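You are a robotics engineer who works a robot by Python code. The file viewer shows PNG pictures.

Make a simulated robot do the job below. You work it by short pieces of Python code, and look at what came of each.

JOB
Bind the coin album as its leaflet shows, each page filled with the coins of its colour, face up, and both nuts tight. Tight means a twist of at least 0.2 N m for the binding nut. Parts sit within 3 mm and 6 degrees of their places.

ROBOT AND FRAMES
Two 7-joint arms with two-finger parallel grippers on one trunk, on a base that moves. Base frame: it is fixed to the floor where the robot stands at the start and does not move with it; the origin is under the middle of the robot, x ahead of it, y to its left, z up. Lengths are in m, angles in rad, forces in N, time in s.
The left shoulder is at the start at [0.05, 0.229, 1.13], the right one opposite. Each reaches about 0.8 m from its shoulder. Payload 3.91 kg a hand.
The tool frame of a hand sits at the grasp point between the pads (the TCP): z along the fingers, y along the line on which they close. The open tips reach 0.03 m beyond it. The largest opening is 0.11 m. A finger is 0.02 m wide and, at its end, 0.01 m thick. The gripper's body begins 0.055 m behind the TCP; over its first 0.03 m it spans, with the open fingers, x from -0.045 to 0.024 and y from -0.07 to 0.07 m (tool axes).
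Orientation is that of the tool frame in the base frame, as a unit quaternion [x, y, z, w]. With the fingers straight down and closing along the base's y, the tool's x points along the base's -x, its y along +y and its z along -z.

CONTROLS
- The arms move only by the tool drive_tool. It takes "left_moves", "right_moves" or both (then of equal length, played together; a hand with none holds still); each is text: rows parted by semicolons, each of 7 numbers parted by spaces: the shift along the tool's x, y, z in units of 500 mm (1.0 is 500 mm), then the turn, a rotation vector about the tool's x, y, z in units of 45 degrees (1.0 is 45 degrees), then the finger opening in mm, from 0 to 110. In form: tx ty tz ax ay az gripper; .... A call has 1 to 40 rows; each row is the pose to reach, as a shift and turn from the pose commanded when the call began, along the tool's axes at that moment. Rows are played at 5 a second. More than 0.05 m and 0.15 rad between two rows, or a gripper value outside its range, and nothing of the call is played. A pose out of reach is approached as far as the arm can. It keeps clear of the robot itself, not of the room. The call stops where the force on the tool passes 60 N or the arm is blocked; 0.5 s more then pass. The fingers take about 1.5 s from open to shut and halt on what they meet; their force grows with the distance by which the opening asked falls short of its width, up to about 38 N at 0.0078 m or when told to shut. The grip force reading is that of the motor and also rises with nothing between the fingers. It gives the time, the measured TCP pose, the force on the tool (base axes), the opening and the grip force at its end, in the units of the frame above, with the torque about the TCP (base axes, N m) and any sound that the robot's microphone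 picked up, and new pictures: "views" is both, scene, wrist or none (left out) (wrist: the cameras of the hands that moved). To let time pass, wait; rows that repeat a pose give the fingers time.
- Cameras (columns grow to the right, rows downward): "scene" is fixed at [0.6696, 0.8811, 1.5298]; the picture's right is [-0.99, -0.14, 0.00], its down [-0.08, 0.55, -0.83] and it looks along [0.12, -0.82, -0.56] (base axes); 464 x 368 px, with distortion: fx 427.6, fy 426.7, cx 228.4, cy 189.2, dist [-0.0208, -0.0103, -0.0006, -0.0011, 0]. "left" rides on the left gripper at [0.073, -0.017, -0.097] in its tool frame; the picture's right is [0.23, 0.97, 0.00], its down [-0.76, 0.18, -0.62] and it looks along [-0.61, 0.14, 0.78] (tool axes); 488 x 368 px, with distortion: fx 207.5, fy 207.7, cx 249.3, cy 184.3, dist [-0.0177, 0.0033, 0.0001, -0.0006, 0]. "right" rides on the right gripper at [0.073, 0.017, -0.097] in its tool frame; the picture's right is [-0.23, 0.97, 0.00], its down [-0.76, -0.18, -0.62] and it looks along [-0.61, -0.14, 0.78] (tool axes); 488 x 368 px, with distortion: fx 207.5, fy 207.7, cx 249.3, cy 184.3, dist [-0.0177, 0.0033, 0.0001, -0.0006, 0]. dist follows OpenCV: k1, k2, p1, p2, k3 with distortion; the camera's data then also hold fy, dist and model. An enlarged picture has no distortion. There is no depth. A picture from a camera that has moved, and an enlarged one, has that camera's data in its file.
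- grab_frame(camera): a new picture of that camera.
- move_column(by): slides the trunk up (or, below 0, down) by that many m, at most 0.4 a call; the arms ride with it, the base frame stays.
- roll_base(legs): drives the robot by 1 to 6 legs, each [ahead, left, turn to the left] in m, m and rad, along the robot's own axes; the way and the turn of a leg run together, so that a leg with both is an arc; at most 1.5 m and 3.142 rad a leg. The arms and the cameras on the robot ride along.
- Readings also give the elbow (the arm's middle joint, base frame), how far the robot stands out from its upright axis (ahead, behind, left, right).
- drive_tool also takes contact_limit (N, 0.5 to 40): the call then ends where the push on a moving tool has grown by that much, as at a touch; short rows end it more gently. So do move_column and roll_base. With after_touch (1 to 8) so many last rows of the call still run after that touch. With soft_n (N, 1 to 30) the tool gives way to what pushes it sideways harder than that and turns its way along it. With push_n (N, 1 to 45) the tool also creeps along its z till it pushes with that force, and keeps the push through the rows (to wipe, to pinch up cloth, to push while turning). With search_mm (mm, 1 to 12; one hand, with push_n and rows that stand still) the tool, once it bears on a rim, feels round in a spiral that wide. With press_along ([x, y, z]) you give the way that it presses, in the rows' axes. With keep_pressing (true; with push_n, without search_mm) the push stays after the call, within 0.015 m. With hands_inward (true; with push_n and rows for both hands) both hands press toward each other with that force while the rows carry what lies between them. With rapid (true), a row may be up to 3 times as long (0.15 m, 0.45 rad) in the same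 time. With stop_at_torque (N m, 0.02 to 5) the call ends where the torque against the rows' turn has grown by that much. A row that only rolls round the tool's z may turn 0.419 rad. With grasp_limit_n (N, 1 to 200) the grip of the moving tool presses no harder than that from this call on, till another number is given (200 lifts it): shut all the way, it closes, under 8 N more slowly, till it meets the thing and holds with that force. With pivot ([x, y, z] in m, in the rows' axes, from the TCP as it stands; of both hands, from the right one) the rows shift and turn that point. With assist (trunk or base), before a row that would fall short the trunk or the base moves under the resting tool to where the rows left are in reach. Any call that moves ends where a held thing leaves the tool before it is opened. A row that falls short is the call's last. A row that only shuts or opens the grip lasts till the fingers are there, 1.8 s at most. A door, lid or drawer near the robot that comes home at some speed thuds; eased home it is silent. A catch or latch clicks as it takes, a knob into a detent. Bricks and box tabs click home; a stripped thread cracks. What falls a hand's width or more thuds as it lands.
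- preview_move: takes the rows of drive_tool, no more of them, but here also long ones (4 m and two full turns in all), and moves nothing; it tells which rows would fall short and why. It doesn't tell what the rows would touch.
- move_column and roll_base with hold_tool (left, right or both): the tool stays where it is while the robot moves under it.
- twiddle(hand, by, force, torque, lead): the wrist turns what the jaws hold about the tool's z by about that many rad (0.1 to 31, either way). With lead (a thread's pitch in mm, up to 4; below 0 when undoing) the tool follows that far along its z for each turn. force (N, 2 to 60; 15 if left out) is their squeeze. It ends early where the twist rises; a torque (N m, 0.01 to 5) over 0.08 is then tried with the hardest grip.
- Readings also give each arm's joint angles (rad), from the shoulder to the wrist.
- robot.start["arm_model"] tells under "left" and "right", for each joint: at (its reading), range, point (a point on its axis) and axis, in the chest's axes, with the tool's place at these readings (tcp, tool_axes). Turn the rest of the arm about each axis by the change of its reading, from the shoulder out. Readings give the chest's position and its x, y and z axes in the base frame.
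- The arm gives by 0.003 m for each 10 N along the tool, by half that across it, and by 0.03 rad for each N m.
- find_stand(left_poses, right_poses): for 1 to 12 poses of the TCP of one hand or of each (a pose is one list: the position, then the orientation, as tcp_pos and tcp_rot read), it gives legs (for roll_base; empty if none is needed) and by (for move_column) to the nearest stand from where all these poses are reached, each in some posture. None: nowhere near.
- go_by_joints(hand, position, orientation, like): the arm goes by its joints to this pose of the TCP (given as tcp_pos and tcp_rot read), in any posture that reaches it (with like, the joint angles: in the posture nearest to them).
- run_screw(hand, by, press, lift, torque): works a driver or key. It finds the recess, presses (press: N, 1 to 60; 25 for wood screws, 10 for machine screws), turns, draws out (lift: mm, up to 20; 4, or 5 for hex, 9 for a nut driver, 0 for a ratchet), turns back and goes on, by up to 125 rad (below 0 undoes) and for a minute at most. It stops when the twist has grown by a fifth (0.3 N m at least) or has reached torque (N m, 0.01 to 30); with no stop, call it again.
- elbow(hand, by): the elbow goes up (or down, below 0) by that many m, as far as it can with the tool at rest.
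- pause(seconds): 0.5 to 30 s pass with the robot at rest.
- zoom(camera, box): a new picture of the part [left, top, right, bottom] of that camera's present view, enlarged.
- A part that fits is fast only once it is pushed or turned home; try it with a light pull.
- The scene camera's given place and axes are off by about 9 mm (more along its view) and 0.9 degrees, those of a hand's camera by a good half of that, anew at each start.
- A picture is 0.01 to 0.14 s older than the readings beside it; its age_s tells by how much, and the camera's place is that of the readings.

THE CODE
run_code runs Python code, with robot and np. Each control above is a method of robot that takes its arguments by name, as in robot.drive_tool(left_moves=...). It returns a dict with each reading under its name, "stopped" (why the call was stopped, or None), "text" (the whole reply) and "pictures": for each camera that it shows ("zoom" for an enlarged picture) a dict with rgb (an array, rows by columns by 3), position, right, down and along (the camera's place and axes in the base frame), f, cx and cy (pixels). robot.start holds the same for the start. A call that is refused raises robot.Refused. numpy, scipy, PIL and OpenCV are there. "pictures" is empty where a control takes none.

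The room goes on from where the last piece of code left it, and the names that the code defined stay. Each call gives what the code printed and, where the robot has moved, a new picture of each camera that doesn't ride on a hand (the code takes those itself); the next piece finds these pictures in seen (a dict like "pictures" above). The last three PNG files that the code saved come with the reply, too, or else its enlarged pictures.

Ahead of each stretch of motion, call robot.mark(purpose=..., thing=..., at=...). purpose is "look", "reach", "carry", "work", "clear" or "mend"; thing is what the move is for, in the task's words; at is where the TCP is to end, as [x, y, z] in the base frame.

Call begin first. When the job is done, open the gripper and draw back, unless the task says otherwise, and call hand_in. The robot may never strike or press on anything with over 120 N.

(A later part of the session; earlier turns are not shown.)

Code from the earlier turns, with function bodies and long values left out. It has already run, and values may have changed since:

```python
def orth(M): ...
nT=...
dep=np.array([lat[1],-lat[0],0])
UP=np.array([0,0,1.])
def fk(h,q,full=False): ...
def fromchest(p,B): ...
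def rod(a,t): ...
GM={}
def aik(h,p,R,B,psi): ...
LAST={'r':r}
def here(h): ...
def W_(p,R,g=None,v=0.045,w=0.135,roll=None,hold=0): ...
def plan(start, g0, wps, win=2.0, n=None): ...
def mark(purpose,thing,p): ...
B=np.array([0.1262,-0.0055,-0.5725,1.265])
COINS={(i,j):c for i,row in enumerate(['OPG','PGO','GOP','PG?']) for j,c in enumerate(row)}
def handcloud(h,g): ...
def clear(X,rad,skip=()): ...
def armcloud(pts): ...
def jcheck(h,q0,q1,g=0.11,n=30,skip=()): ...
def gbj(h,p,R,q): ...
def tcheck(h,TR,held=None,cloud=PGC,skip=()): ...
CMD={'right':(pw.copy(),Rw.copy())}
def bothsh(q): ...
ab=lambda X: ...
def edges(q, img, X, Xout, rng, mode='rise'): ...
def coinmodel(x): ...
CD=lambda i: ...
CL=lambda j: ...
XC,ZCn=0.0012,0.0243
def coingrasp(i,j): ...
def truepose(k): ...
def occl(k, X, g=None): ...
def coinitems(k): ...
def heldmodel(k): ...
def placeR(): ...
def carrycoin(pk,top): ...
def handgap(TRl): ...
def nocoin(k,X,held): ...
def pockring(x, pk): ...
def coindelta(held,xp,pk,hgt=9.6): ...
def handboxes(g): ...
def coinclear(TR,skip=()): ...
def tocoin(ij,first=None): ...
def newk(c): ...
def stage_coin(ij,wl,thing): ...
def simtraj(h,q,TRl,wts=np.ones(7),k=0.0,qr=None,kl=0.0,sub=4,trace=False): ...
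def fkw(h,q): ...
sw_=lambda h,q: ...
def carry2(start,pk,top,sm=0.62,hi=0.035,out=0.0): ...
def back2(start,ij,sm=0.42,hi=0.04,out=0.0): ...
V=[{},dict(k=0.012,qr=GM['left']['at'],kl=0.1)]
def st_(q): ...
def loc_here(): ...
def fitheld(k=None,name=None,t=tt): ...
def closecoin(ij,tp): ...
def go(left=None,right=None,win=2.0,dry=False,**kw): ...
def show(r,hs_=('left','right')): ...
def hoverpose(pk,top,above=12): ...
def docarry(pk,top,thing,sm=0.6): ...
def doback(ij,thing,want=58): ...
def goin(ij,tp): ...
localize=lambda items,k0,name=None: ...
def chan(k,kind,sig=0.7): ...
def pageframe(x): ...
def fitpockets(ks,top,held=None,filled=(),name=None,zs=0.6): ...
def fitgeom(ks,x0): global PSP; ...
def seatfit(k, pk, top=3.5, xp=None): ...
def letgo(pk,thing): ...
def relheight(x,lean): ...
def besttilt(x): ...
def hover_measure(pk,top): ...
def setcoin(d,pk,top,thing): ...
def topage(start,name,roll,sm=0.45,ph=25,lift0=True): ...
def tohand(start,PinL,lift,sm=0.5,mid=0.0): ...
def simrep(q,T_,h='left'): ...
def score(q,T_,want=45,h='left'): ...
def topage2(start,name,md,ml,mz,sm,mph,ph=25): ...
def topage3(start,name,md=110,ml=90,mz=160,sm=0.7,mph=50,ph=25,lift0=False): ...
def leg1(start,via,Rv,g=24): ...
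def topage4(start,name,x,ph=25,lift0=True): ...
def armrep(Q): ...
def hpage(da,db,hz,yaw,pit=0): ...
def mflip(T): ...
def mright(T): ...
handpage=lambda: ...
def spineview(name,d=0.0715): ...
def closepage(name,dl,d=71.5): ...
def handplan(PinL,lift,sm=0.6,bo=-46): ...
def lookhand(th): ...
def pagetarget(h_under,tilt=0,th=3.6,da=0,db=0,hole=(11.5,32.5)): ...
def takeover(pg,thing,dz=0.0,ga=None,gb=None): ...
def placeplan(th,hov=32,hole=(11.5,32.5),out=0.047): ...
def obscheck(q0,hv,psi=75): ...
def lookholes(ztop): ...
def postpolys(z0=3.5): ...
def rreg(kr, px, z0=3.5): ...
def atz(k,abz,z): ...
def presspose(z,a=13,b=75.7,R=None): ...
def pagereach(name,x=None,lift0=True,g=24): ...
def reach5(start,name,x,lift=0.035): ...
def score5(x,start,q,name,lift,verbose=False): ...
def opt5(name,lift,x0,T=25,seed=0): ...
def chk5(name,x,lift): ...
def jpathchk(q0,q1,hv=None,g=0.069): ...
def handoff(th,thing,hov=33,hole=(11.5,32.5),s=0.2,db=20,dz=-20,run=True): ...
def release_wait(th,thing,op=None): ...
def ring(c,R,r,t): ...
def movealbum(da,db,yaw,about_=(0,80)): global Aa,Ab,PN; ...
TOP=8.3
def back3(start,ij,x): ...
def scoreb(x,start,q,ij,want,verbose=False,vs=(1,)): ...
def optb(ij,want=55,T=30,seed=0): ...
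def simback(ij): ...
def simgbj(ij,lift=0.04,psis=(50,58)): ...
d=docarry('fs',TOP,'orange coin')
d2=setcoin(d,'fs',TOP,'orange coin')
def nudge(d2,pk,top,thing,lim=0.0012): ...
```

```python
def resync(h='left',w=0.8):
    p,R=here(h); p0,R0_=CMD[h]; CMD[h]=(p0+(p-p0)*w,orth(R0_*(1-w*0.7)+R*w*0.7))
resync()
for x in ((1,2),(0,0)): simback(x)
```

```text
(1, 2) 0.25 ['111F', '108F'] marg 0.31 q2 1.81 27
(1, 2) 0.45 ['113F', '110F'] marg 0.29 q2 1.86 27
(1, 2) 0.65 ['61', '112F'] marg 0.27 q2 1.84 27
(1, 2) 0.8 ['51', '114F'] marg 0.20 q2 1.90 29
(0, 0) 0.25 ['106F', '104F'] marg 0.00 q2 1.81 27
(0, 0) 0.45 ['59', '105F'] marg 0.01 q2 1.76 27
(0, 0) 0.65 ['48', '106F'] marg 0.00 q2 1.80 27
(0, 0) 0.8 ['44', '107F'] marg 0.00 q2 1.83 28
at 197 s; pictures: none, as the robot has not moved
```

```python
V2=dict(k=0.0075,qr=V[1]['qr'],kl=0.06)
def scanback(ij,q=None,top=8):
    q=LAST['r']['left_joint angles'] if q is None else q; o=[]; rg=GM['left']['rg']
    for sm in (0.45,0.6,0.75):
        for hi in (-0.02,0.03,0.08):
            for out in (-0.06,0,0.06,0.12,0.18):
                wl=back2(CMD['left'],ij,sm,hi,out); T_=plan(CMD['left'],70,wl); Q=simtraj('left',q,T_,sub=1,trace=True,**V2)
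                cl=min(clear(np.array([p+R[:,2]*0.03,p,p-R[:,2]*0.06]),0.05)[0] for p,R,g in T_[4:-6:2])
                o.append((round(Q[:,1].max(),2),sm,hi,out,st_(Q[-1]),round(np.minimum(Q-rg[:,0],rg[:,1]-Q).min(),2),len(T_),cl))
    for x in sorted(o)[:top]: print([float(y) if not isinstance(y,str) else y for y in x])
scanback((1,2)); print(); scanback((0,0))
```

```text
[1.34, 0.75, 0.08, 0.18, '67', 0.35, 29.0, 0.031]
[1.37, 0.75, 0.03, 0.18, '67', 0.33, 29.0, 0.013]
[1.37, 0.75, 0.08, -0.06, '64', 0.1, 29.0, 0.035]
[1.38, 0.75, 0.08, 0.0, '70', 0.23, 28.0, 0.042]
[1.39, 0.75, 0.08, 0.06, '60', 0.3, 28.0, 0.044]
[1.4, 0.75, 0.08, 0.12, '80', 0.34, 29.0, 0.039]
[1.48, 0.75, 0.03, 0.12, '92', 0.14, 29.0, 0.021]
[1.82, 0.45, -0.02, -0.06, '110F', 0.18, 27.0, -0.015]

[1.18, 0.75, 0.08, 0.0, '63', 0.01, 27.0, 0.045]
[1.19, 0.75, 0.08, 0.06, '65', 0.03, 27.0, 0.045]
[1.21, 0.75, 0.08, 0.12, '67', 0.04, 28.0, 0.045]
[1.21, 0.75, 0.08, 0.18, '67', 0.05, 28.0, 0.046]
[1.24, 0.75, 0.03, 0.12, '70', 0.04, 27.0, 0.035]
[1.24, 0.75, 0.03, 0.18, '71', 0.05, 28.0, 0.038]
[1.27, 0.75, 0.03, 0.06, '74', 0.03, 27.0, 0.039]
[1.28, 0.75, -0.02, 0.18, '74', 0.05, 28.0, 0.019]
at 197 s; pictures: none, as the robot has not moved
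```

```python
def scanback(ij,q=None,top=6,sms=(0.7,0.8,0.9),his=(0.08,0.13,0.18),outs=(0,0.07,0.14)):
    q=LAST['r']['left_joint angles'] if q is None else q; o=[]; rg=GM['left']['rg']
    for sm in sms:
        for hi in his:
            for out in outs:
                wl=back2(CMD['left'],ij,sm,hi,out); T_=plan(CMD['left'],70,wl); Q=simtraj('left',q,T_,sub=1,trace=True,**V2); Q1=simtraj('left',q,T_,sub=1,trace=True,**V[1])
                cl=min(clear(np.array([p+R[:,2]*0.03,p,p-R[:,2]*0.06,p-R[:,2]*0.15]),0.05)[0] for p,R,g in T_[4:-6:2])
                o.append((round(Q[:,1].max(),2),sm,hi,out,st_(Q[-1]),st_(Q1[-1]),round(np.minimum(Q-rg[:,0],rg[:,1]-Q).min(),2),len(T_),cl))
    for x in sorted(o)[:top]: print([float(y) if not isinstance(y,str) else y for y in x])
scanback((1,2),top=12); print(); scanback((0,0),top=10)
for psi in (60,50):
    q=aik('left',*CMD['left'],B,psi)[0]; print('start',psi,q.round(2),fromchest(fk('left',q,True)[2],B)[3].round(3)); scanback((1,2),q,3,(0.45,0.65),(0.03,),(0,))
print(LAST['r']['left_elbow'])
```

```text
[1.02, 0.9, 0.18, 0.0, '41', '49', 0.01, 32.0, 0.055]
[1.08, 0.9, 0.13, 0.0, '48', '56', 0.12, 32.0, 0.048]
[1.08, 0.9, 0.18, 0.07, '47', '54', 0.17, 32.0, 0.055]
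[1.12, 0.8, 0.18, 0.0, '45', '49', 0.03, 30.0, 0.057]
[1.13, 0.9, 0.13, 0.07, '52', '57', 0.25, 32.0, 0.049]
[1.15, 0.9, 0.18, 0.14, '52', '58', 0.29, 33.0, 0.042]
[1.17, 0.9, 0.13, 0.14, '56', '71', 0.31, 32.0, 0.049]
[1.18, 0.8, 0.18, 0.07, '51', '52', 0.18, 30.0, 0.057]
[1.18, 0.9, 0.08, 0.0, '57', '75', 0.22, 32.0, 0.041]
[1.2, 0.8, 0.13, 0.0, '52', '22', 0.13, 30.0, 0.05]
[1.21, 0.9, 0.08, 0.07, '59', '63', 0.27, 32.0, 0.043]
[1.21, 0.9, 0.08, 0.14, '61', '82', 0.27, 32.0, 0.043]

[0.99, 0.9, 0.18, 0.07, '51', '65', 0.03, 31.0, 0.054]
[1.04, 0.8, 0.18, 0.07, '53', '69', 0.03, 29.0, 0.057]
[1.05, 0.9, 0.13, 0.07, '56', '77', 0.03, 31.0, 0.048]
[1.06, 0.9, 0.18, 0.14, '55', '73', 0.04, 32.0, 0.054]
[1.09, 0.9, 0.08, 0.0, '59', '83', 0.0, 30.0, 0.043]
[1.1, 0.7, 0.18, 0.07, '55', '83', 0.03, 27.0, 0.06]
[1.1, 0.8, 0.13, 0.07, '57', '89', 0.03, 29.0, 0.05]
[1.1, 0.8, 0.18, 0.14, '57', '82', 0.04, 30.0, 0.057]
[1.1, 0.9, 0.08, 0.07, '60', '71', 0.03, 30.0, 0.043]
[1.1, 0.9, 0.13, 0.14, '58', '84', 0.04, 32.0, 0.048]
start 60 [ 1.05  0.2  -1.21  1.53 -2.52  1.63 -1.93] [0.543 0.051 1.032]
[0.99, 0.65, 0.03, 0.0, '41', '53', 0.2, 27.0, 0.011]
[1.17, 0.45, 0.03, 0.0, '44', '57', 0.21, 27.0, 0.01]
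start 50 [ 0.94  0.15 -1.06  1.53 -2.65  1.69 -2.03] [0.523 0.047 1.005]
[0.68, 0.65, 0.03, 0.0, '21', '32', 0.13, 27.0, 0.011]
[0.79, 0.45, 0.03, 0.0, '19', '29', 0.14, 27.0, 0.01]
[0.5589, 0.0498, 1.067]
at 197 s; pictures: none, as the robot has not moved
```

```python
def doback2(ij,thing,sm,hi,out,run=True):
    q=LAST['r']['left_joint angles']; wl=back2(CMD['left'],ij,sm,hi,out); TR=go(left=wl,dry=True); cl=coinclear(TR['left']); hg=handgap(TR['left']); tcheck('left',TR['left'],skip=tuple(COINS)); print(cl,hg)
    qs=simrep(q,TR['left']); Q=simtraj('left',q,TR['left'],sub=2,trace=True,**V2); ar=min((clear(armcloud(fromchest(fk('left',q_,True)[2],B)),0.06) for q_ in Q),key=lambda t:t[0]); print('arm',ar,'step',np.abs(np.diff(Q,axis=0)).max(0).round(2))
    assert cl[0]>0.008 and hg>15 and ar[0]>0.015
    if run: return stage_coin(ij,wl,thing)
ij=(1,2); tp=doback2(ij,'orange coin',0.9,0.10,0.05)
```

```text
32 rows; every row is in reach
left hand (0.025, 'table', 0) wrist (0.066, 'pink', 31)
(np.float64(0.0168), (1, 2), 'box', 0, 'row', 31.0) 124
    swivel 37 marg 0.20(j5) q2max 0.83 q6min 1.20 [-0.08  0.69  0.53  1.86 -2.3   1.2  -0.14]
    swivel 58 marg 0.28(j6) q2max 1.30 q6min 0.97 [-0.28  0.95  0.45  1.86 -2.18  0.97  0.07]
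arm (0.081, 'pink') step [0.24 0.12 0.24 0.06 0.08 0.13 0.14]
t 204.0 stopped None chest z 1.1812
  left [0.7893, 0.1829, 0.9503] F [0.5, 0.1, 0.2] T [-0.01, 0.04, 0.0] w 0.0706 gf 0.0 q [-0.302, 0.979, 0.45, 1.862, -2.178, 0.953, 0.098] swivel 60
  left rows 32, miss mm [ 0.7 -0.5  5.9] deg [0.39 0.1  0.05]
[0.4082, 0.3988, 1.0169]
loc [-1.  -0.1  1.8] [0.11 0.31 0.01] n 433 med 0.27 inl 397
true-cmd [1.4 0.1 4.1] [0.02 0.11 0.01]
at 204 s; pictures: scene, a.png
```

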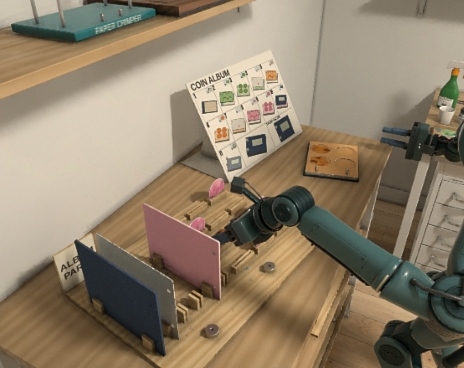

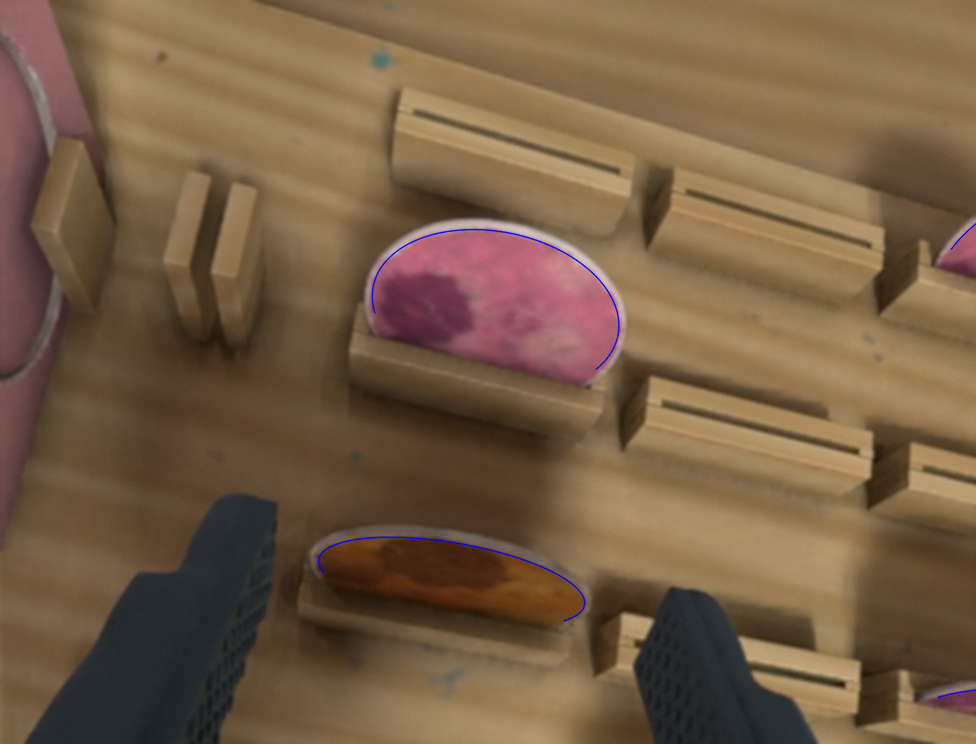

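```python
p0,R0_=CMD['left']; CMD['left']=(p0+UP*0.002,R0_)
goin(ij,tp)
import shutil; shutil.copy('a.png','b.png')
d=docarry('no',TOP,'orange coin')
```

```text
t 205.4 stopped None chest z 1.1812
  left [0.8011, 0.176, 0.9144] F [-0.4, -0.2, -0.1] T [-0.03, 0.0, -0.02] w 0.0706 gf 0.1 q [-0.236, 0.951, 0.33, 1.775, -2.218, 0.873, 0.073] swivel 61
  left rows 5, miss mm [-0.6  0.8  0.6] deg [0.47 0.16 0.02]
loc [0.4 0.8 2.4] [0.74 0.07 0.16] n 384 med 0.40 inl 327
true-cmd [ 0.4 -0.3 -1.5] [ 0.41 -0.39 -0.01]
t 206.7 stopped None chest z 1.1812
  left [0.8013, 0.1773, 0.9176] F [-0.6, -0.4, 0.4] T [0.0, 0.0, -0.01] w 0.0623 gf 11.1 q [-0.237, 0.953, 0.337, 1.778, -2.215, 0.876, 0.073] swivel 61
held [ 0.1   0.17 23.97  0.94 -0.07 30.24] {'n': 70, 'med': 0.5, 'inl': 51}
28 rows; every row is in reach
['68', '73'] (np.float64(0.011), (0, 1), 'box', 4, 'row', 0.0) 33 0.034
t 212.8 stopped None chest z 1.181
  left [0.4961, -0.3541, 0.9159] F [0.8, -0.1, -0.4] T [-0.01, -0.01, 0.0] w 0.0623 gf 11.3 q [1.297, -0.054, -1.529, 1.332, -2.267, 1.52, -1.663] swivel 77
  left rows 28, miss mm [-1.5  1.8 -2.7] deg [ 0.14  0.04 -0.07]
held [-0.03  0.21 24.28  0.89  0.24 30.22] {'n': 120, 'med': 0.4, 'inl': 103}
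pockets [109.23  74.71   8.8   -0.07  33.31  -0.04   0.04] n 208 med 0.40
delta [-1.18  1.21 -8.84] hgt 10.5 tilt 17.9 low edge -0.1
at 213 s; pictures: scene, b.png, a.png
```

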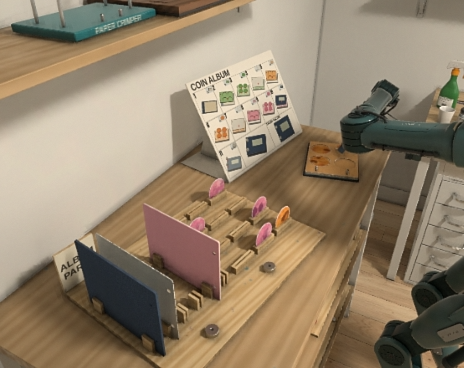

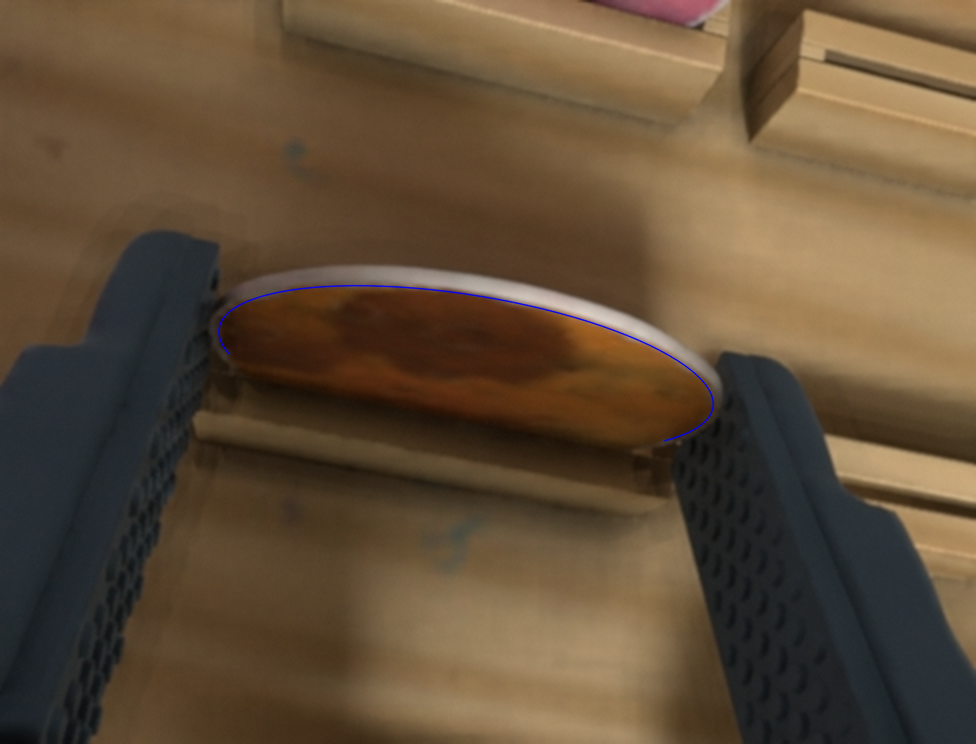

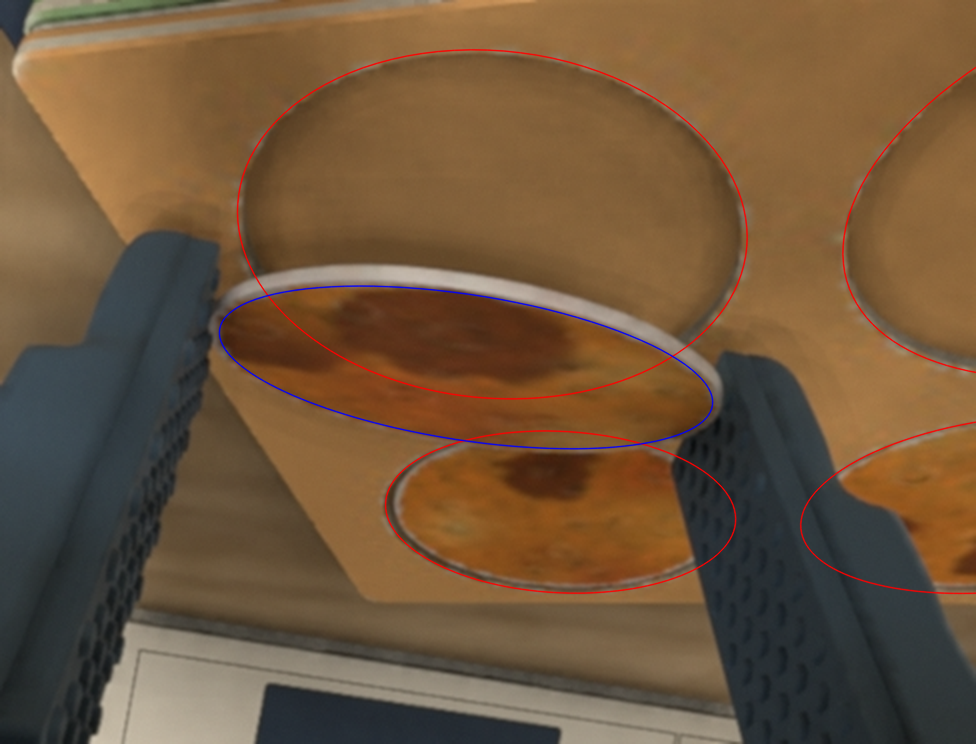

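```python
d2=setcoin(d*[0.7,0.7,1],'no',TOP,'orange coin')
```

```text
t 213.7 stopped None chest z 1.1809
  left [0.4966, -0.3529, 0.9058] F [-0.1, 0.0, 0.4] T [0.02, -0.01, 0.0] w 0.0623 gf 10.9 q [1.283, -0.052, -1.541, 1.325, -2.276, 1.503, -1.66] swivel 77
  left rows 3, miss mm [-1.5  0.9 -3.1] deg [0.21 0.12 0.1 ]
held [ 0.08  0.19 24.04  0.9   0.15 30.23] {'n': 120, 'med': 0.41, 'inl': 107}
pockets [109.85  75.15   8.84   0.06  33.28  -0.04   0.09] n 177 med 0.42
delta [-0.4   1.04  0.46] hgt 10.7 tilt 18.0 low edge 0.0
t 214.5 stopped None chest z 1.1809
  left [0.4965, -0.3529, 0.9058] F [-0.6, 0.2, 0.4] T [0.0, 0.01, 0.05] w 0.0702 gf 0.0 q [1.285, -0.056, -1.546, 1.326, -2.283, 1.506, -1.656] swivel 78
at 215 s; pictures: scene, a.png, b.png
```

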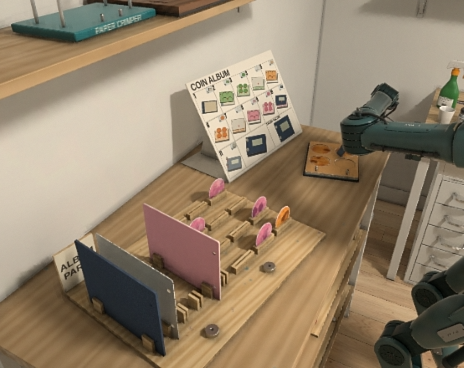

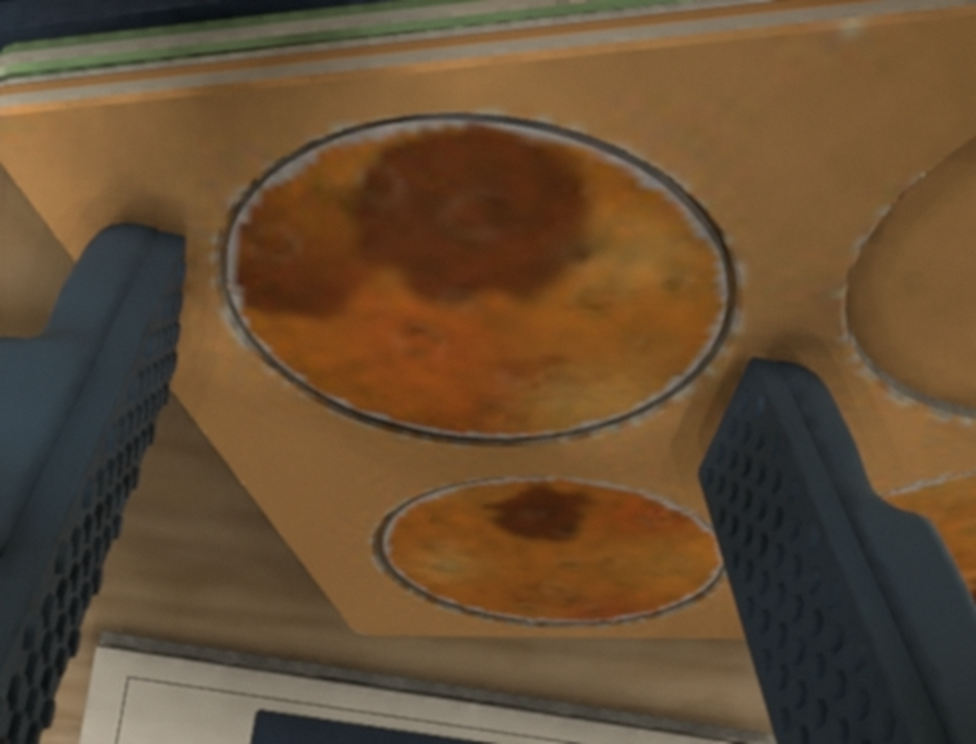

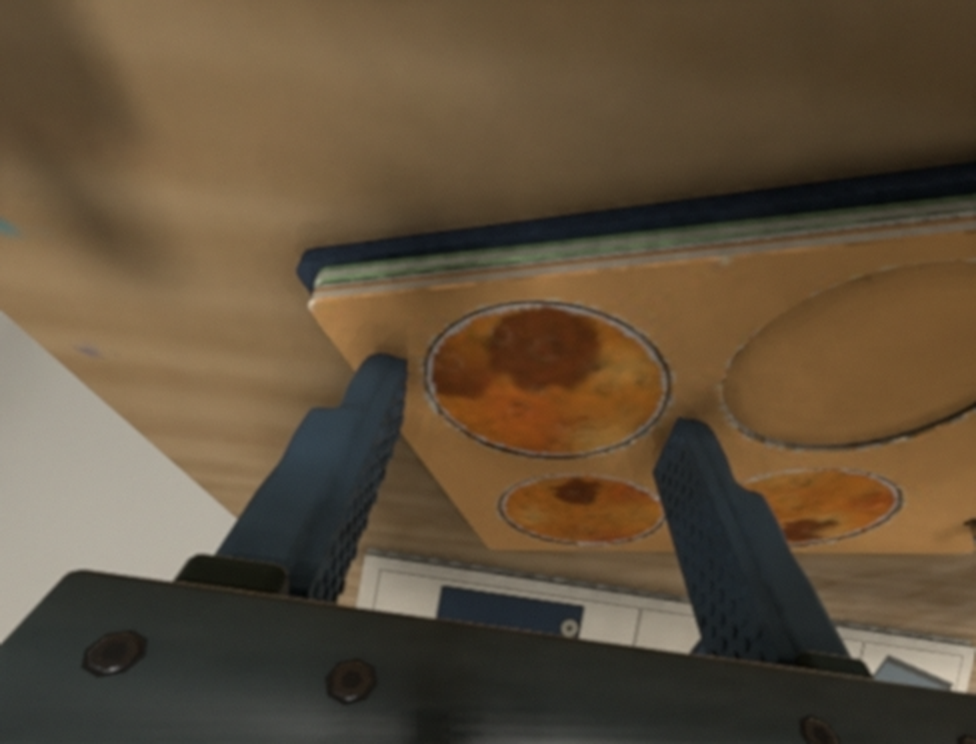

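```python
def scanback(ij,q=None,top=8,sms=(0.6,0.75,0.9),his=(0.03,0.1,0.17),outs=(0,0.07,0.14),want=58):
    q=LAST['r']['left_joint angles'] if q is None else q; o=[]; rg=GM['left']['rg']
    for sm in sms:
        for hi in his:
            for out in outs:
                wl=back2(CMD['left'],ij,sm,hi,out); T_=plan(CMD['left'],70,wl); Q=simtraj('left',q,T_,sub=1,trace=True,**V2); Q1=simtraj('left',q,T_,sub=1,trace=True,**V[1])
                cl=min(clear(np.array([p+R[:,2]*0.03,p,p-R[:,2]*0.06,p-R[:,2]*0.15]),0.05)[0] for p,R,g in T_[4:-6:2]); M=np.minimum(Q1-rg[:,0],rg[:,1]-Q1); mg=M.min()
                q2=max(Q[:,1].max(),Q1[:,1].max()); sc=len(T_)+0.2*max(abs(sw_('left',Q[-1])-want),abs(sw_('left',Q1[-1])-want))+60*max(0,0.12-mg)+60*max(0,q2-1.25)+20*hi
                o.append((round(sc,1),sm,hi,out,st_(Q[-1]),st_(Q1[-1]),round(q2,2),round(mg,2),'j%d row %d'%(M.min(0).argmin()+1,M.min(1).argmin()),len(T_),cl))
    for x in sorted(o)[:top]: print([float(y) if not isinstance(y,str) else y for y in x])
scanback((0,0))
for psi in (40,50,60,70,85,100,110): print(psi,aik('left',*coingrasp(0,0),B,psi)[0].round(2))
p,R=coingrasp(0,0); print('pre',aik('left',p-R[:,2]*0.02+UP*0.018,R,B,60)[0].round(2),'e',aik('left',p-R[:,2]*0.02+UP*0.078-dep*0.012,R,B,60)[0].round(2))
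```

```text
[73.5, 0.6, 0.03, 0.07, '105F', '105F', 1.75, 0.01, 'j5 row 26', 27.0, 0.028]
[73.7, 0.6, 0.03, 0.14, '106F', '105F', 1.75, 0.01, 'j5 row 26', 27.0, 0.03]
[74.2, 0.6, 0.03, 0.0, '105F', '105F', 1.75, 0.0, 'j4 row 21', 27.0, 0.031]
[75.8, 0.75, 0.03, 0.07, '106F', '105F', 1.76, 0.01, 'j5 row 27', 28.0, 0.04]
[75.8, 0.75, 0.03, 0.14, '106F', '105F', 1.76, 0.0, 'j5 row 27', 28.0, 0.04]
[75.9, 0.6, 0.1, 0.14, '106F', '105F', 1.76, 0.01, 'j5 row 26', 27.0, 0.049]
[76.2, 0.6, 0.1, 0.07, '106F', '105F', 1.76, 0.01, 'j5 row 26', 27.0, 0.048]
[76.2, 0.6, 0.17, 0.0, '105F', '104F', 1.73, 0.0, 'j4 row 13', 27.0, 0.064]
40 [-0.27  0.56  0.23  2.3  -2.72  1.2   0.3 ]
50 [-0.31  0.72  0.17  2.3  -2.72  1.13  0.46]
60 [-0.35  0.87  0.12  2.3  -2.73  1.07  0.63]
70 [-0.37  1.03  0.07  2.3  -2.75  1.    0.8 ]
85 [-0.38  1.26 -0.04  2.3  -2.81  0.92  1.08]
100 [-0.07  1.49 -0.46  2.3  -2.9   0.85  1.38]
110 [ 2.17  1.48 -2.78  2.3  -2.98  0.82  1.59]
pre [-0.39  0.89  0.23  2.4  -2.66  1.15  0.62] e [-0.36  0.97  0.39  2.5  -2.48  1.31  0.65]
at 215 s; pictures: none, as the robot has not moved
```

```python
def simgbj(ij,lifts=(0.08,0.12),psis=(45,55),back=0.045,upz=0.05,dn=0):
    q=LAST['r']['left_joint angles']; p0,R0_=CMD['left']
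    p,R=coingrasp(*ij); pj=p-R[:,2]*back+UP*upz
    for lift in lifts:
        q0=simtraj('left',q,plan(CMD['left'],70,[W_(p0+UP*lift+nT*dn,R0_)]),sub=2)
        for psi in psis:
            q1=aik('left',pj,R,B,psi)[0]; print(ij,lift,psi,q1.round(2)); jcheck('left',q0,q1,g=0.07)
            TT=[]
            for s in np.linspace(0,1,21):
                a,b=fk('left',q0+(q1-q0)*s); TT.append((fromchest(a,B)[0],rod(UP,B[2])@b,70))
            print('   z',[round(float(t[0][2]),3) for t in TT[::2]],'gap',handgap(TT),'lowest over album',min([ab(x)[2] for t in TT for x in t[0]+handcloud('left',0.07)@t[1].T if -20<ab(x)[0]<220 and -20<ab(x)[1]<175]).round())
simgbj((0,0))
```

```text
(0, 0) 0.08 45 [-0.28  0.71  0.39  2.51 -2.54  1.43  0.43]
left hand (0.007, (0, 0), np.float64(0.87)) arm (0.044, 'table', np.float64(0.5)) dev 0.057 len 0.50
   z [0.989, 0.979, 0.976, 0.973, 0.968, 0.96, 0.952, 0.949, 0.954, 0.969, 0.995] gap 65 lowest over album 54.0
(0, 0) 0.08 55 [-0.36  0.86  0.39  2.51 -2.52  1.33  0.57]
left hand (0.0, (0, 0), np.float64(0.87)) arm (0.047, 'table', np.float64(0.47)) dev 0.074 len 0.51
   z [0.989, 0.974, 0.965, 0.957, 0.947, 0.937, 0.93, 0.93, 0.941, 0.964, 0.995] gap 65 lowest over album 34.0
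(0, 0) 0.12 45 [-0.28  0.71  0.39  2.51 -2.54  1.43  0.43]
left hand (0.011, (0, 0), np.float64(0.87)) arm (0.045, 'table', np.float64(0.53)) dev 0.065 len 0.50
   z [1.029, 1.015, 1.007, 1.0, 0.99, 0.977, 0.965, 0.958, 0.959, 0.972, 0.995] gap 93 lowest over album 69.0
(0, 0) 0.12 55 [-0.36  0.86  0.39  2.51 -2.52  1.33  0.57]
left hand (0.002, (0, 0), np.float64(0.87)) arm (0.049, 'table', np.float64(0.5)) dev 0.081 len 0.51
   z [1.029, 1.01, 0.997, 0.984, 0.969, 0.954, 0.943, 0.939, 0.947, 0.966, 0.995] gap 94 lowest over album 51.0
at 215 s; pictures: none, as the robot has not moved
```

```python
simgbj((0,0),lifts=(0.06,0.09),psis=(48,55),back=0.0,upz=0.12)
p,R=coingrasp(0,0); pj=p+UP*0.12; pre=p-R[:,2]*0.02+UP*0.018
for psi in (48,55):
    q1=aik('left',pj,R,B,psi)[0]; T_=plan((pj,R),70,[W_(pre+UP*0.03,R,v=0.035),W_(pre,R,v=0.02),W_(p,R,v=0.014)]); simrep(q1,T_); print(coinclear(T_,skip=((0,0),)))
```

```text
(0, 0) 0.06 48 [-0.04  0.87  0.29  2.43 -2.44  1.51  0.53]
left hand (0.039, (1, 0), np.float64(0.8)) arm (0.056, 'table', np.float64(0.53)) dev 0.057 len 0.49
   z [0.969, 0.964, 0.965, 0.966, 0.966, 0.965, 0.966, 0.972, 0.985, 1.006, 1.035] gap 56 lowest over album 56.0
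(0, 0) 0.06 55 [-0.09  0.98  0.28  2.43 -2.41  1.43  0.62]
left hand (0.029, (1, 0), np.float64(0.8)) arm (0.06, 'table', np.float64(0.5)) dev 0.069 len 0.49
   z [0.969, 0.961, 0.958, 0.955, 0.953, 0.951, 0.952, 0.961, 0.977, 1.003, 1.035] gap 56 lowest over album 45.0
(0, 0) 0.09 48 [-0.04  0.87  0.29  2.43 -2.44  1.51  0.53]
left hand (0.042, (1, 0), np.float64(0.8)) arm (0.057, 'table', np.float64(0.57)) dev 0.061 len 0.48
   z [0.999, 0.992, 0.989, 0.987, 0.983, 0.979, 0.977, 0.98, 0.99, 1.009, 1.035] gap 71 lowest over album 74.0
(0, 0) 0.09 55 [-0.09  0.98  0.28  2.43 -2.41  1.43  0.62]
left hand (0.032, (1, 0), np.float64(0.8)) arm (0.062, 'table', np.float64(0.53)) dev 0.072 len 0.49
   z [0.999, 0.989, 0.982, 0.977, 0.971, 0.965, 0.964, 0.969, 0.982, 1.005, 1.035] gap 71 lowest over album 61.0
    swivel 47 marg 0.07(j4) q2max 0.85 q6min 1.15 [-0.3   0.67  0.19  2.3  -2.72  1.15  0.42]
    swivel 40 marg 0.07(j4) q2max 0.83 q6min 1.20 [-0.27  0.56  0.23  2.3  -2.72  1.2   0.31]
(np.float64(0.0031), (0, 1), 'box', 1, 'row', 6.0)
    swivel 53 marg 0.07(j4) q2max 0.96 q6min 1.11 [-0.32  0.77  0.16  2.3  -2.72  1.11  0.52]
    swivel 45 marg 0.07(j4) q2max 0.94 q6min 1.16 [-0.3   0.64  0.2   2.3  -2.72  1.16  0.39]
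(np.float64(0.0031), (0, 1), 'box', 1, 'row', 6.0)
at 215 s; pictures: none, as the robot has not moved
```

```python
def backj(ij,thing,lift=0.06,psi=52,upz=0.12):
    p,R=coingrasp(*ij); pj=p+UP*upz; pre=p-R[:,2]*0.02+UP*0.018; p0,R0_=CMD['left']
    mark('reach',thing,p)
    r=go(left=[W_(p0+UP*lift,R0_,70.5,v=0.03)],win=1)
    q1=aik('left',pj,R,B,psi)[0]; jcheck('left',np.array(r['left_joint angles']),q1,g=0.07)
    r=gbj('left',pj,R,q1); CMD['left']=(pj,R)
    wl=[W_(pre+UP*0.03,R,v=0.035),W_(pre,R,v=0.025)]
    print(coinclear(plan(CMD['left'],70,wl)))
    return stage_coin(ij,wl,thing)
ij=(0,0); tp=backj(ij,'orange coin')
```

```text
t 215.5 stopped None chest z 1.1809
  left [0.4952, -0.3542, 0.9665] F [-0.2, -0.4, -0.2] T [-0.01, 0.0, -0.01] w 0.0702 gf 0.1 q [1.384, -0.052, -1.48, 1.372, -2.197, 1.599, -1.67] swivel 78
  left rows 3, miss mm [-1.4 -0.6 -3.1] deg [ 0.14 -0.35 -0.02]
left hand (0.032, (1, 0), np.float64(0.8)) arm (0.058, 'table', np.float64(0.53)) dev 0.063 len 0.49
t 219.1 stopped None chest z 1.1795
  left [0.6677, 0.0686, 1.0359] F [-0.1, -0.8, 0.0] T [-0.02, -0.02, -0.01] w 0.0702 gf 0.0 q [-0.183, 1.129, 0.304, 2.429, -2.375, 1.319, 0.738] swivel 64
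  miss mm [1.3 1.4 1.1] deg [ 0.03 -0.01 -0.1 ] like [-0.07  0.93  0.29  2.43 -2.42  1.46  0.58]
(np.float64(0.0168), (0, 1), 'box', 1, 'row', 4.0)
t 220.5 stopped None chest z 1.1799
  left [0.6526, 0.0753, 0.9451] F [0.0, -0.8, -0.4] T [0.02, 0.01, 0.02] w 0.0702 gf 0.0 q [-0.401, 0.944, 0.216, 2.4, -2.665, 1.129, 0.684] swivel 63
  left rows 5, miss mm [ 0.8 -0.1 -1.4] deg [ 0.03 -0.11 -0.16]
[0.3863, 0.3999, 1.0074]
loc [ 1.9 -0.5  0.3] [ 0.41  0.   -0.01] n 300 med 0.43 inl 275
true-cmd [ 2.4 -1.4 -1.2] [ 0.14 -0.48 -0.08]
at 220 s; pictures: scene, a.png
```

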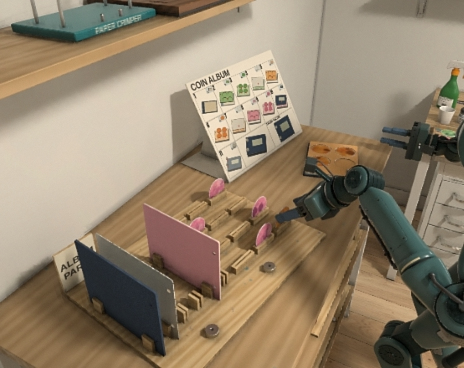

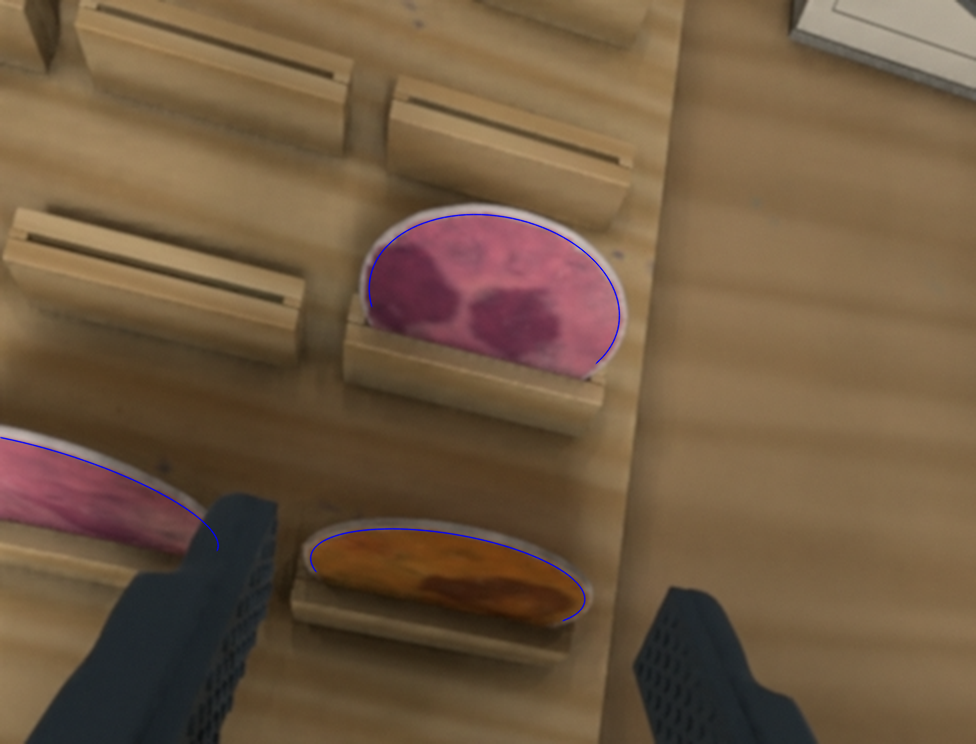

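```python
goin(ij,tp); shutil.copy('a.png','b.png')
d=docarry('ns',TOP,'orange coin')
```

```text
t 221.7 stopped None chest z 1.1807
  left [0.6651, 0.0715, 0.9177] F [0.0, 0.2, -0.5] T [0.03, -0.01, 0.0] w 0.0702 gf 0.1 q [-0.368, 0.922, 0.126, 2.306, -2.714, 1.054, 0.674] swivel 63
  left rows 5, miss mm [0.1 2.1 1.2] deg [-0.03  0.59 -0.06]
loc [-0.   0.2  1.4] [ 0.53  0.   -0.01] n 294 med 0.55 inl 226
true-cmd [0.2 1.9 0. ] [-0.23 -0.01  0.05]
t 223.0 stopped None chest z 1.1807
  left [0.6638, 0.069, 0.9166] F [0.5, -1.1, -0.3] T [0.0, 0.02, 0.01] w 0.0624 gf 11.9 q [-0.361, 0.916, 0.115, 2.309, -2.721, 1.059, 0.675] swivel 62
held [ 1.23  0.04 23.45  1.31  0.07 30.29] {'n': 70, 'med': 0.5, 'inl': 55}
28 rows; every row is in reach
['71', '77'] (np.float64(0.0069), (0, 1), 'box', 1, 'row', 0.0) 62 0.018
t 229.0 stopped None chest z 1.1791
  left [0.5009, -0.2763, 0.918] F [-0.7, -0.3, 0.5] T [-0.02, -0.03, -0.02] w 0.0624 gf 11.3 q [1.314, 0.194, -1.571, 1.702, -2.243, 1.56, -1.541] swivel 81
  left rows 28, miss mm [-1.8  1.  -1.2] deg [-0.12  0.58 -0.02]
held [ 1.1   0.08 23.68  1.59  0.16 30.27] {'n': 120, 'med': 0.32, 'inl': 104}
pockets [110.12  74.96   8.5   -0.08  33.37  -0.07  -0.01] n 115 med 0.39
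delta [ -1.24   1.65 -10.51] hgt 10.6 tilt 18.7 low edge -0.4
at 229 s; pictures: scene, b.png, a.png
```

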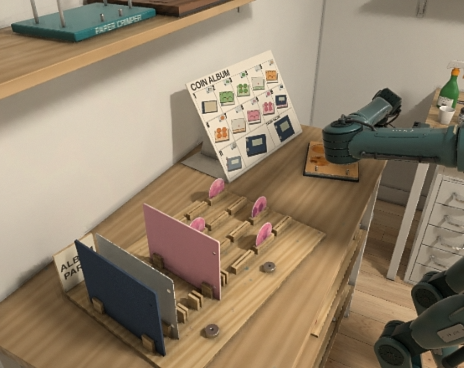

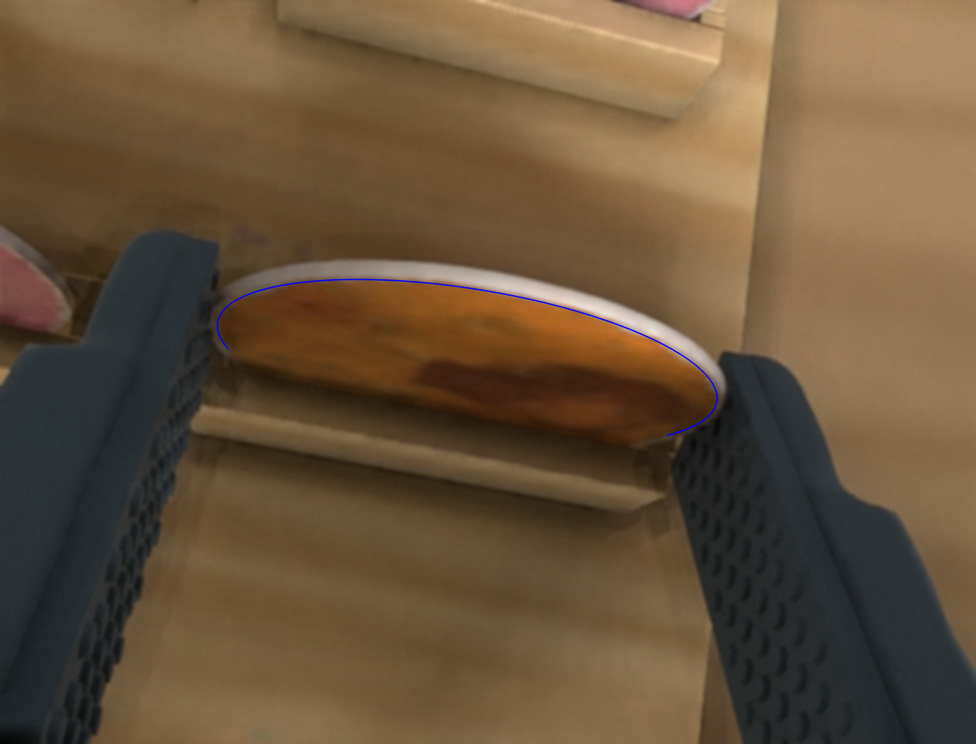

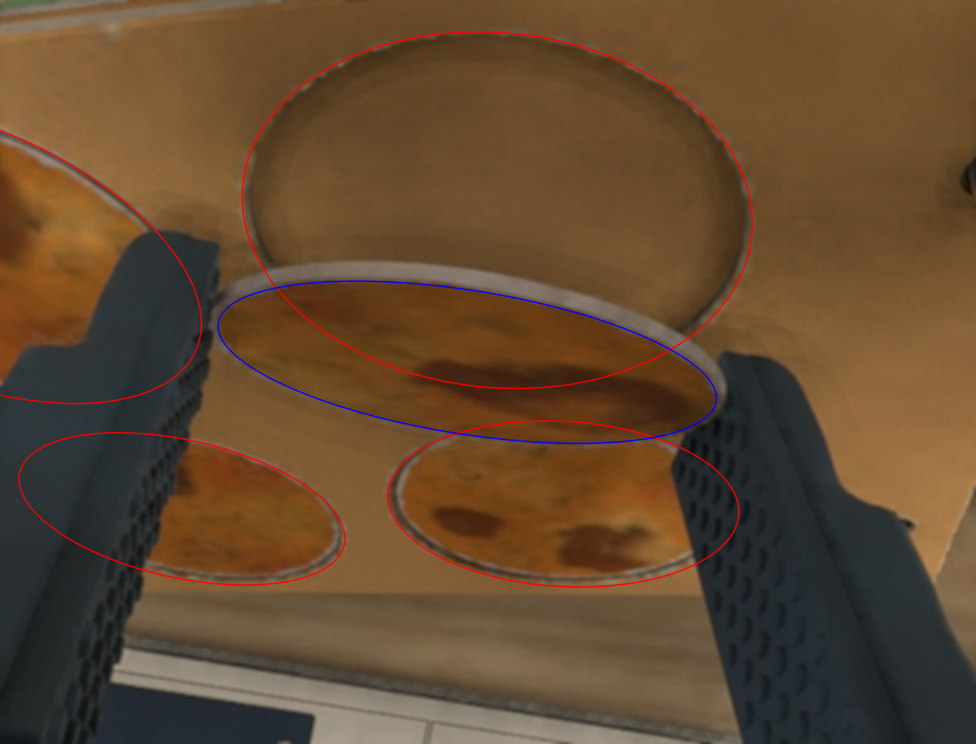

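```python
d2=setcoin(d*[0.85,0.85,1],'ns',TOP,'orange coin')
```

```text
t 230.1 stopped None chest z 1.1791
  left [0.5039, -0.2744, 0.9084] F [-0.8, 0.3, -0.3] T [-0.01, -0.01, 0.02] w 0.0624 gf 10.8 q [1.302, 0.199, -1.583, 1.696, -2.258, 1.541, -1.541] swivel 81
  left rows 4, miss mm [-1.8  1.   1.8] deg [-0.12  0.51 -0.09]
held [ 0.97  0.05 23.91  1.53  0.06 30.26] {'n': 120, 'med': 0.3, 'inl': 104}
pockets [110.58  76.02   8.74  -0.25  33.38   0.01  -0.03] n 107 med 0.19
delta [ 0.07  1.15 -2.87] hgt 10.5 tilt 18.6 low edge -0.5
NOT RELEASED
at 230 s; pictures: scene, a.png
```

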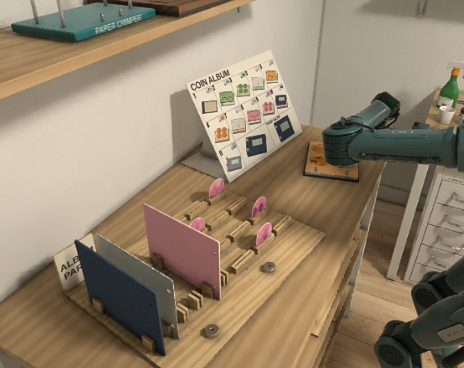

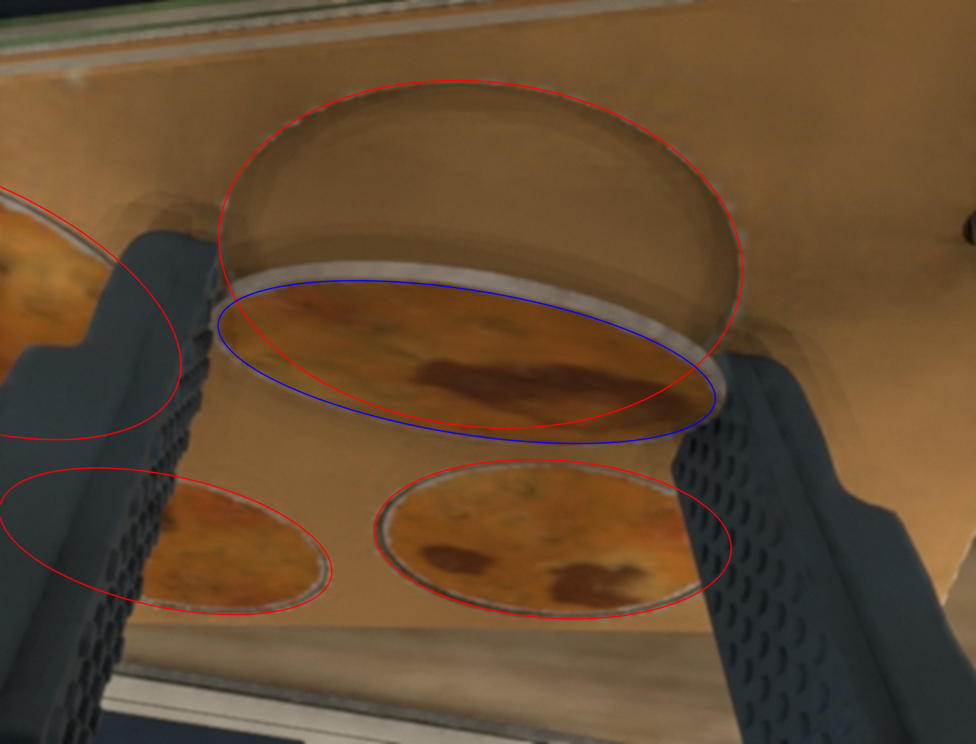

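```python
d3=nudge(d2*[0.7,0.7,0.8],'ns',TOP,'orange coin')
```

```text
t 230.6 stopped None chest z 1.1791
  left [0.505, -0.2736, 0.9054] F [-1.0, -0.1, -0.5] T [-0.02, 0.02, -0.02] w 0.0624 gf 11.4 q [1.299, 0.201, -1.588, 1.691, -2.264, 1.534, -1.543] swivel 81
  left rows 1, miss mm [-1.5  1.7 -0.8] deg [-0.16  0.54  0.08]
held [ 1.05  0.06 23.77  1.23  0.02 30.27] {'n': 119, 'med': 0.38, 'inl': 102}
pockets [110.31  75.94   8.22  -0.16  33.33  -0.06  -0.13] n 140 med 0.45
delta [0.55 0.08 1.53] hgt 10.6 tilt 18.3 low edge -0.2
t 231.4 stopped None chest z 1.1791
  left [0.5051, -0.2735, 0.9053] F [-0.4, -0.7, 0.1] T [0.02, 0.02, 0.0] w 0.0704 gf 0.0 q [1.299, 0.201, -1.588, 1.691, -2.264, 1.534, -1.543] swivel 81
at 231 s; pictures: scene, a.png, b.png
```

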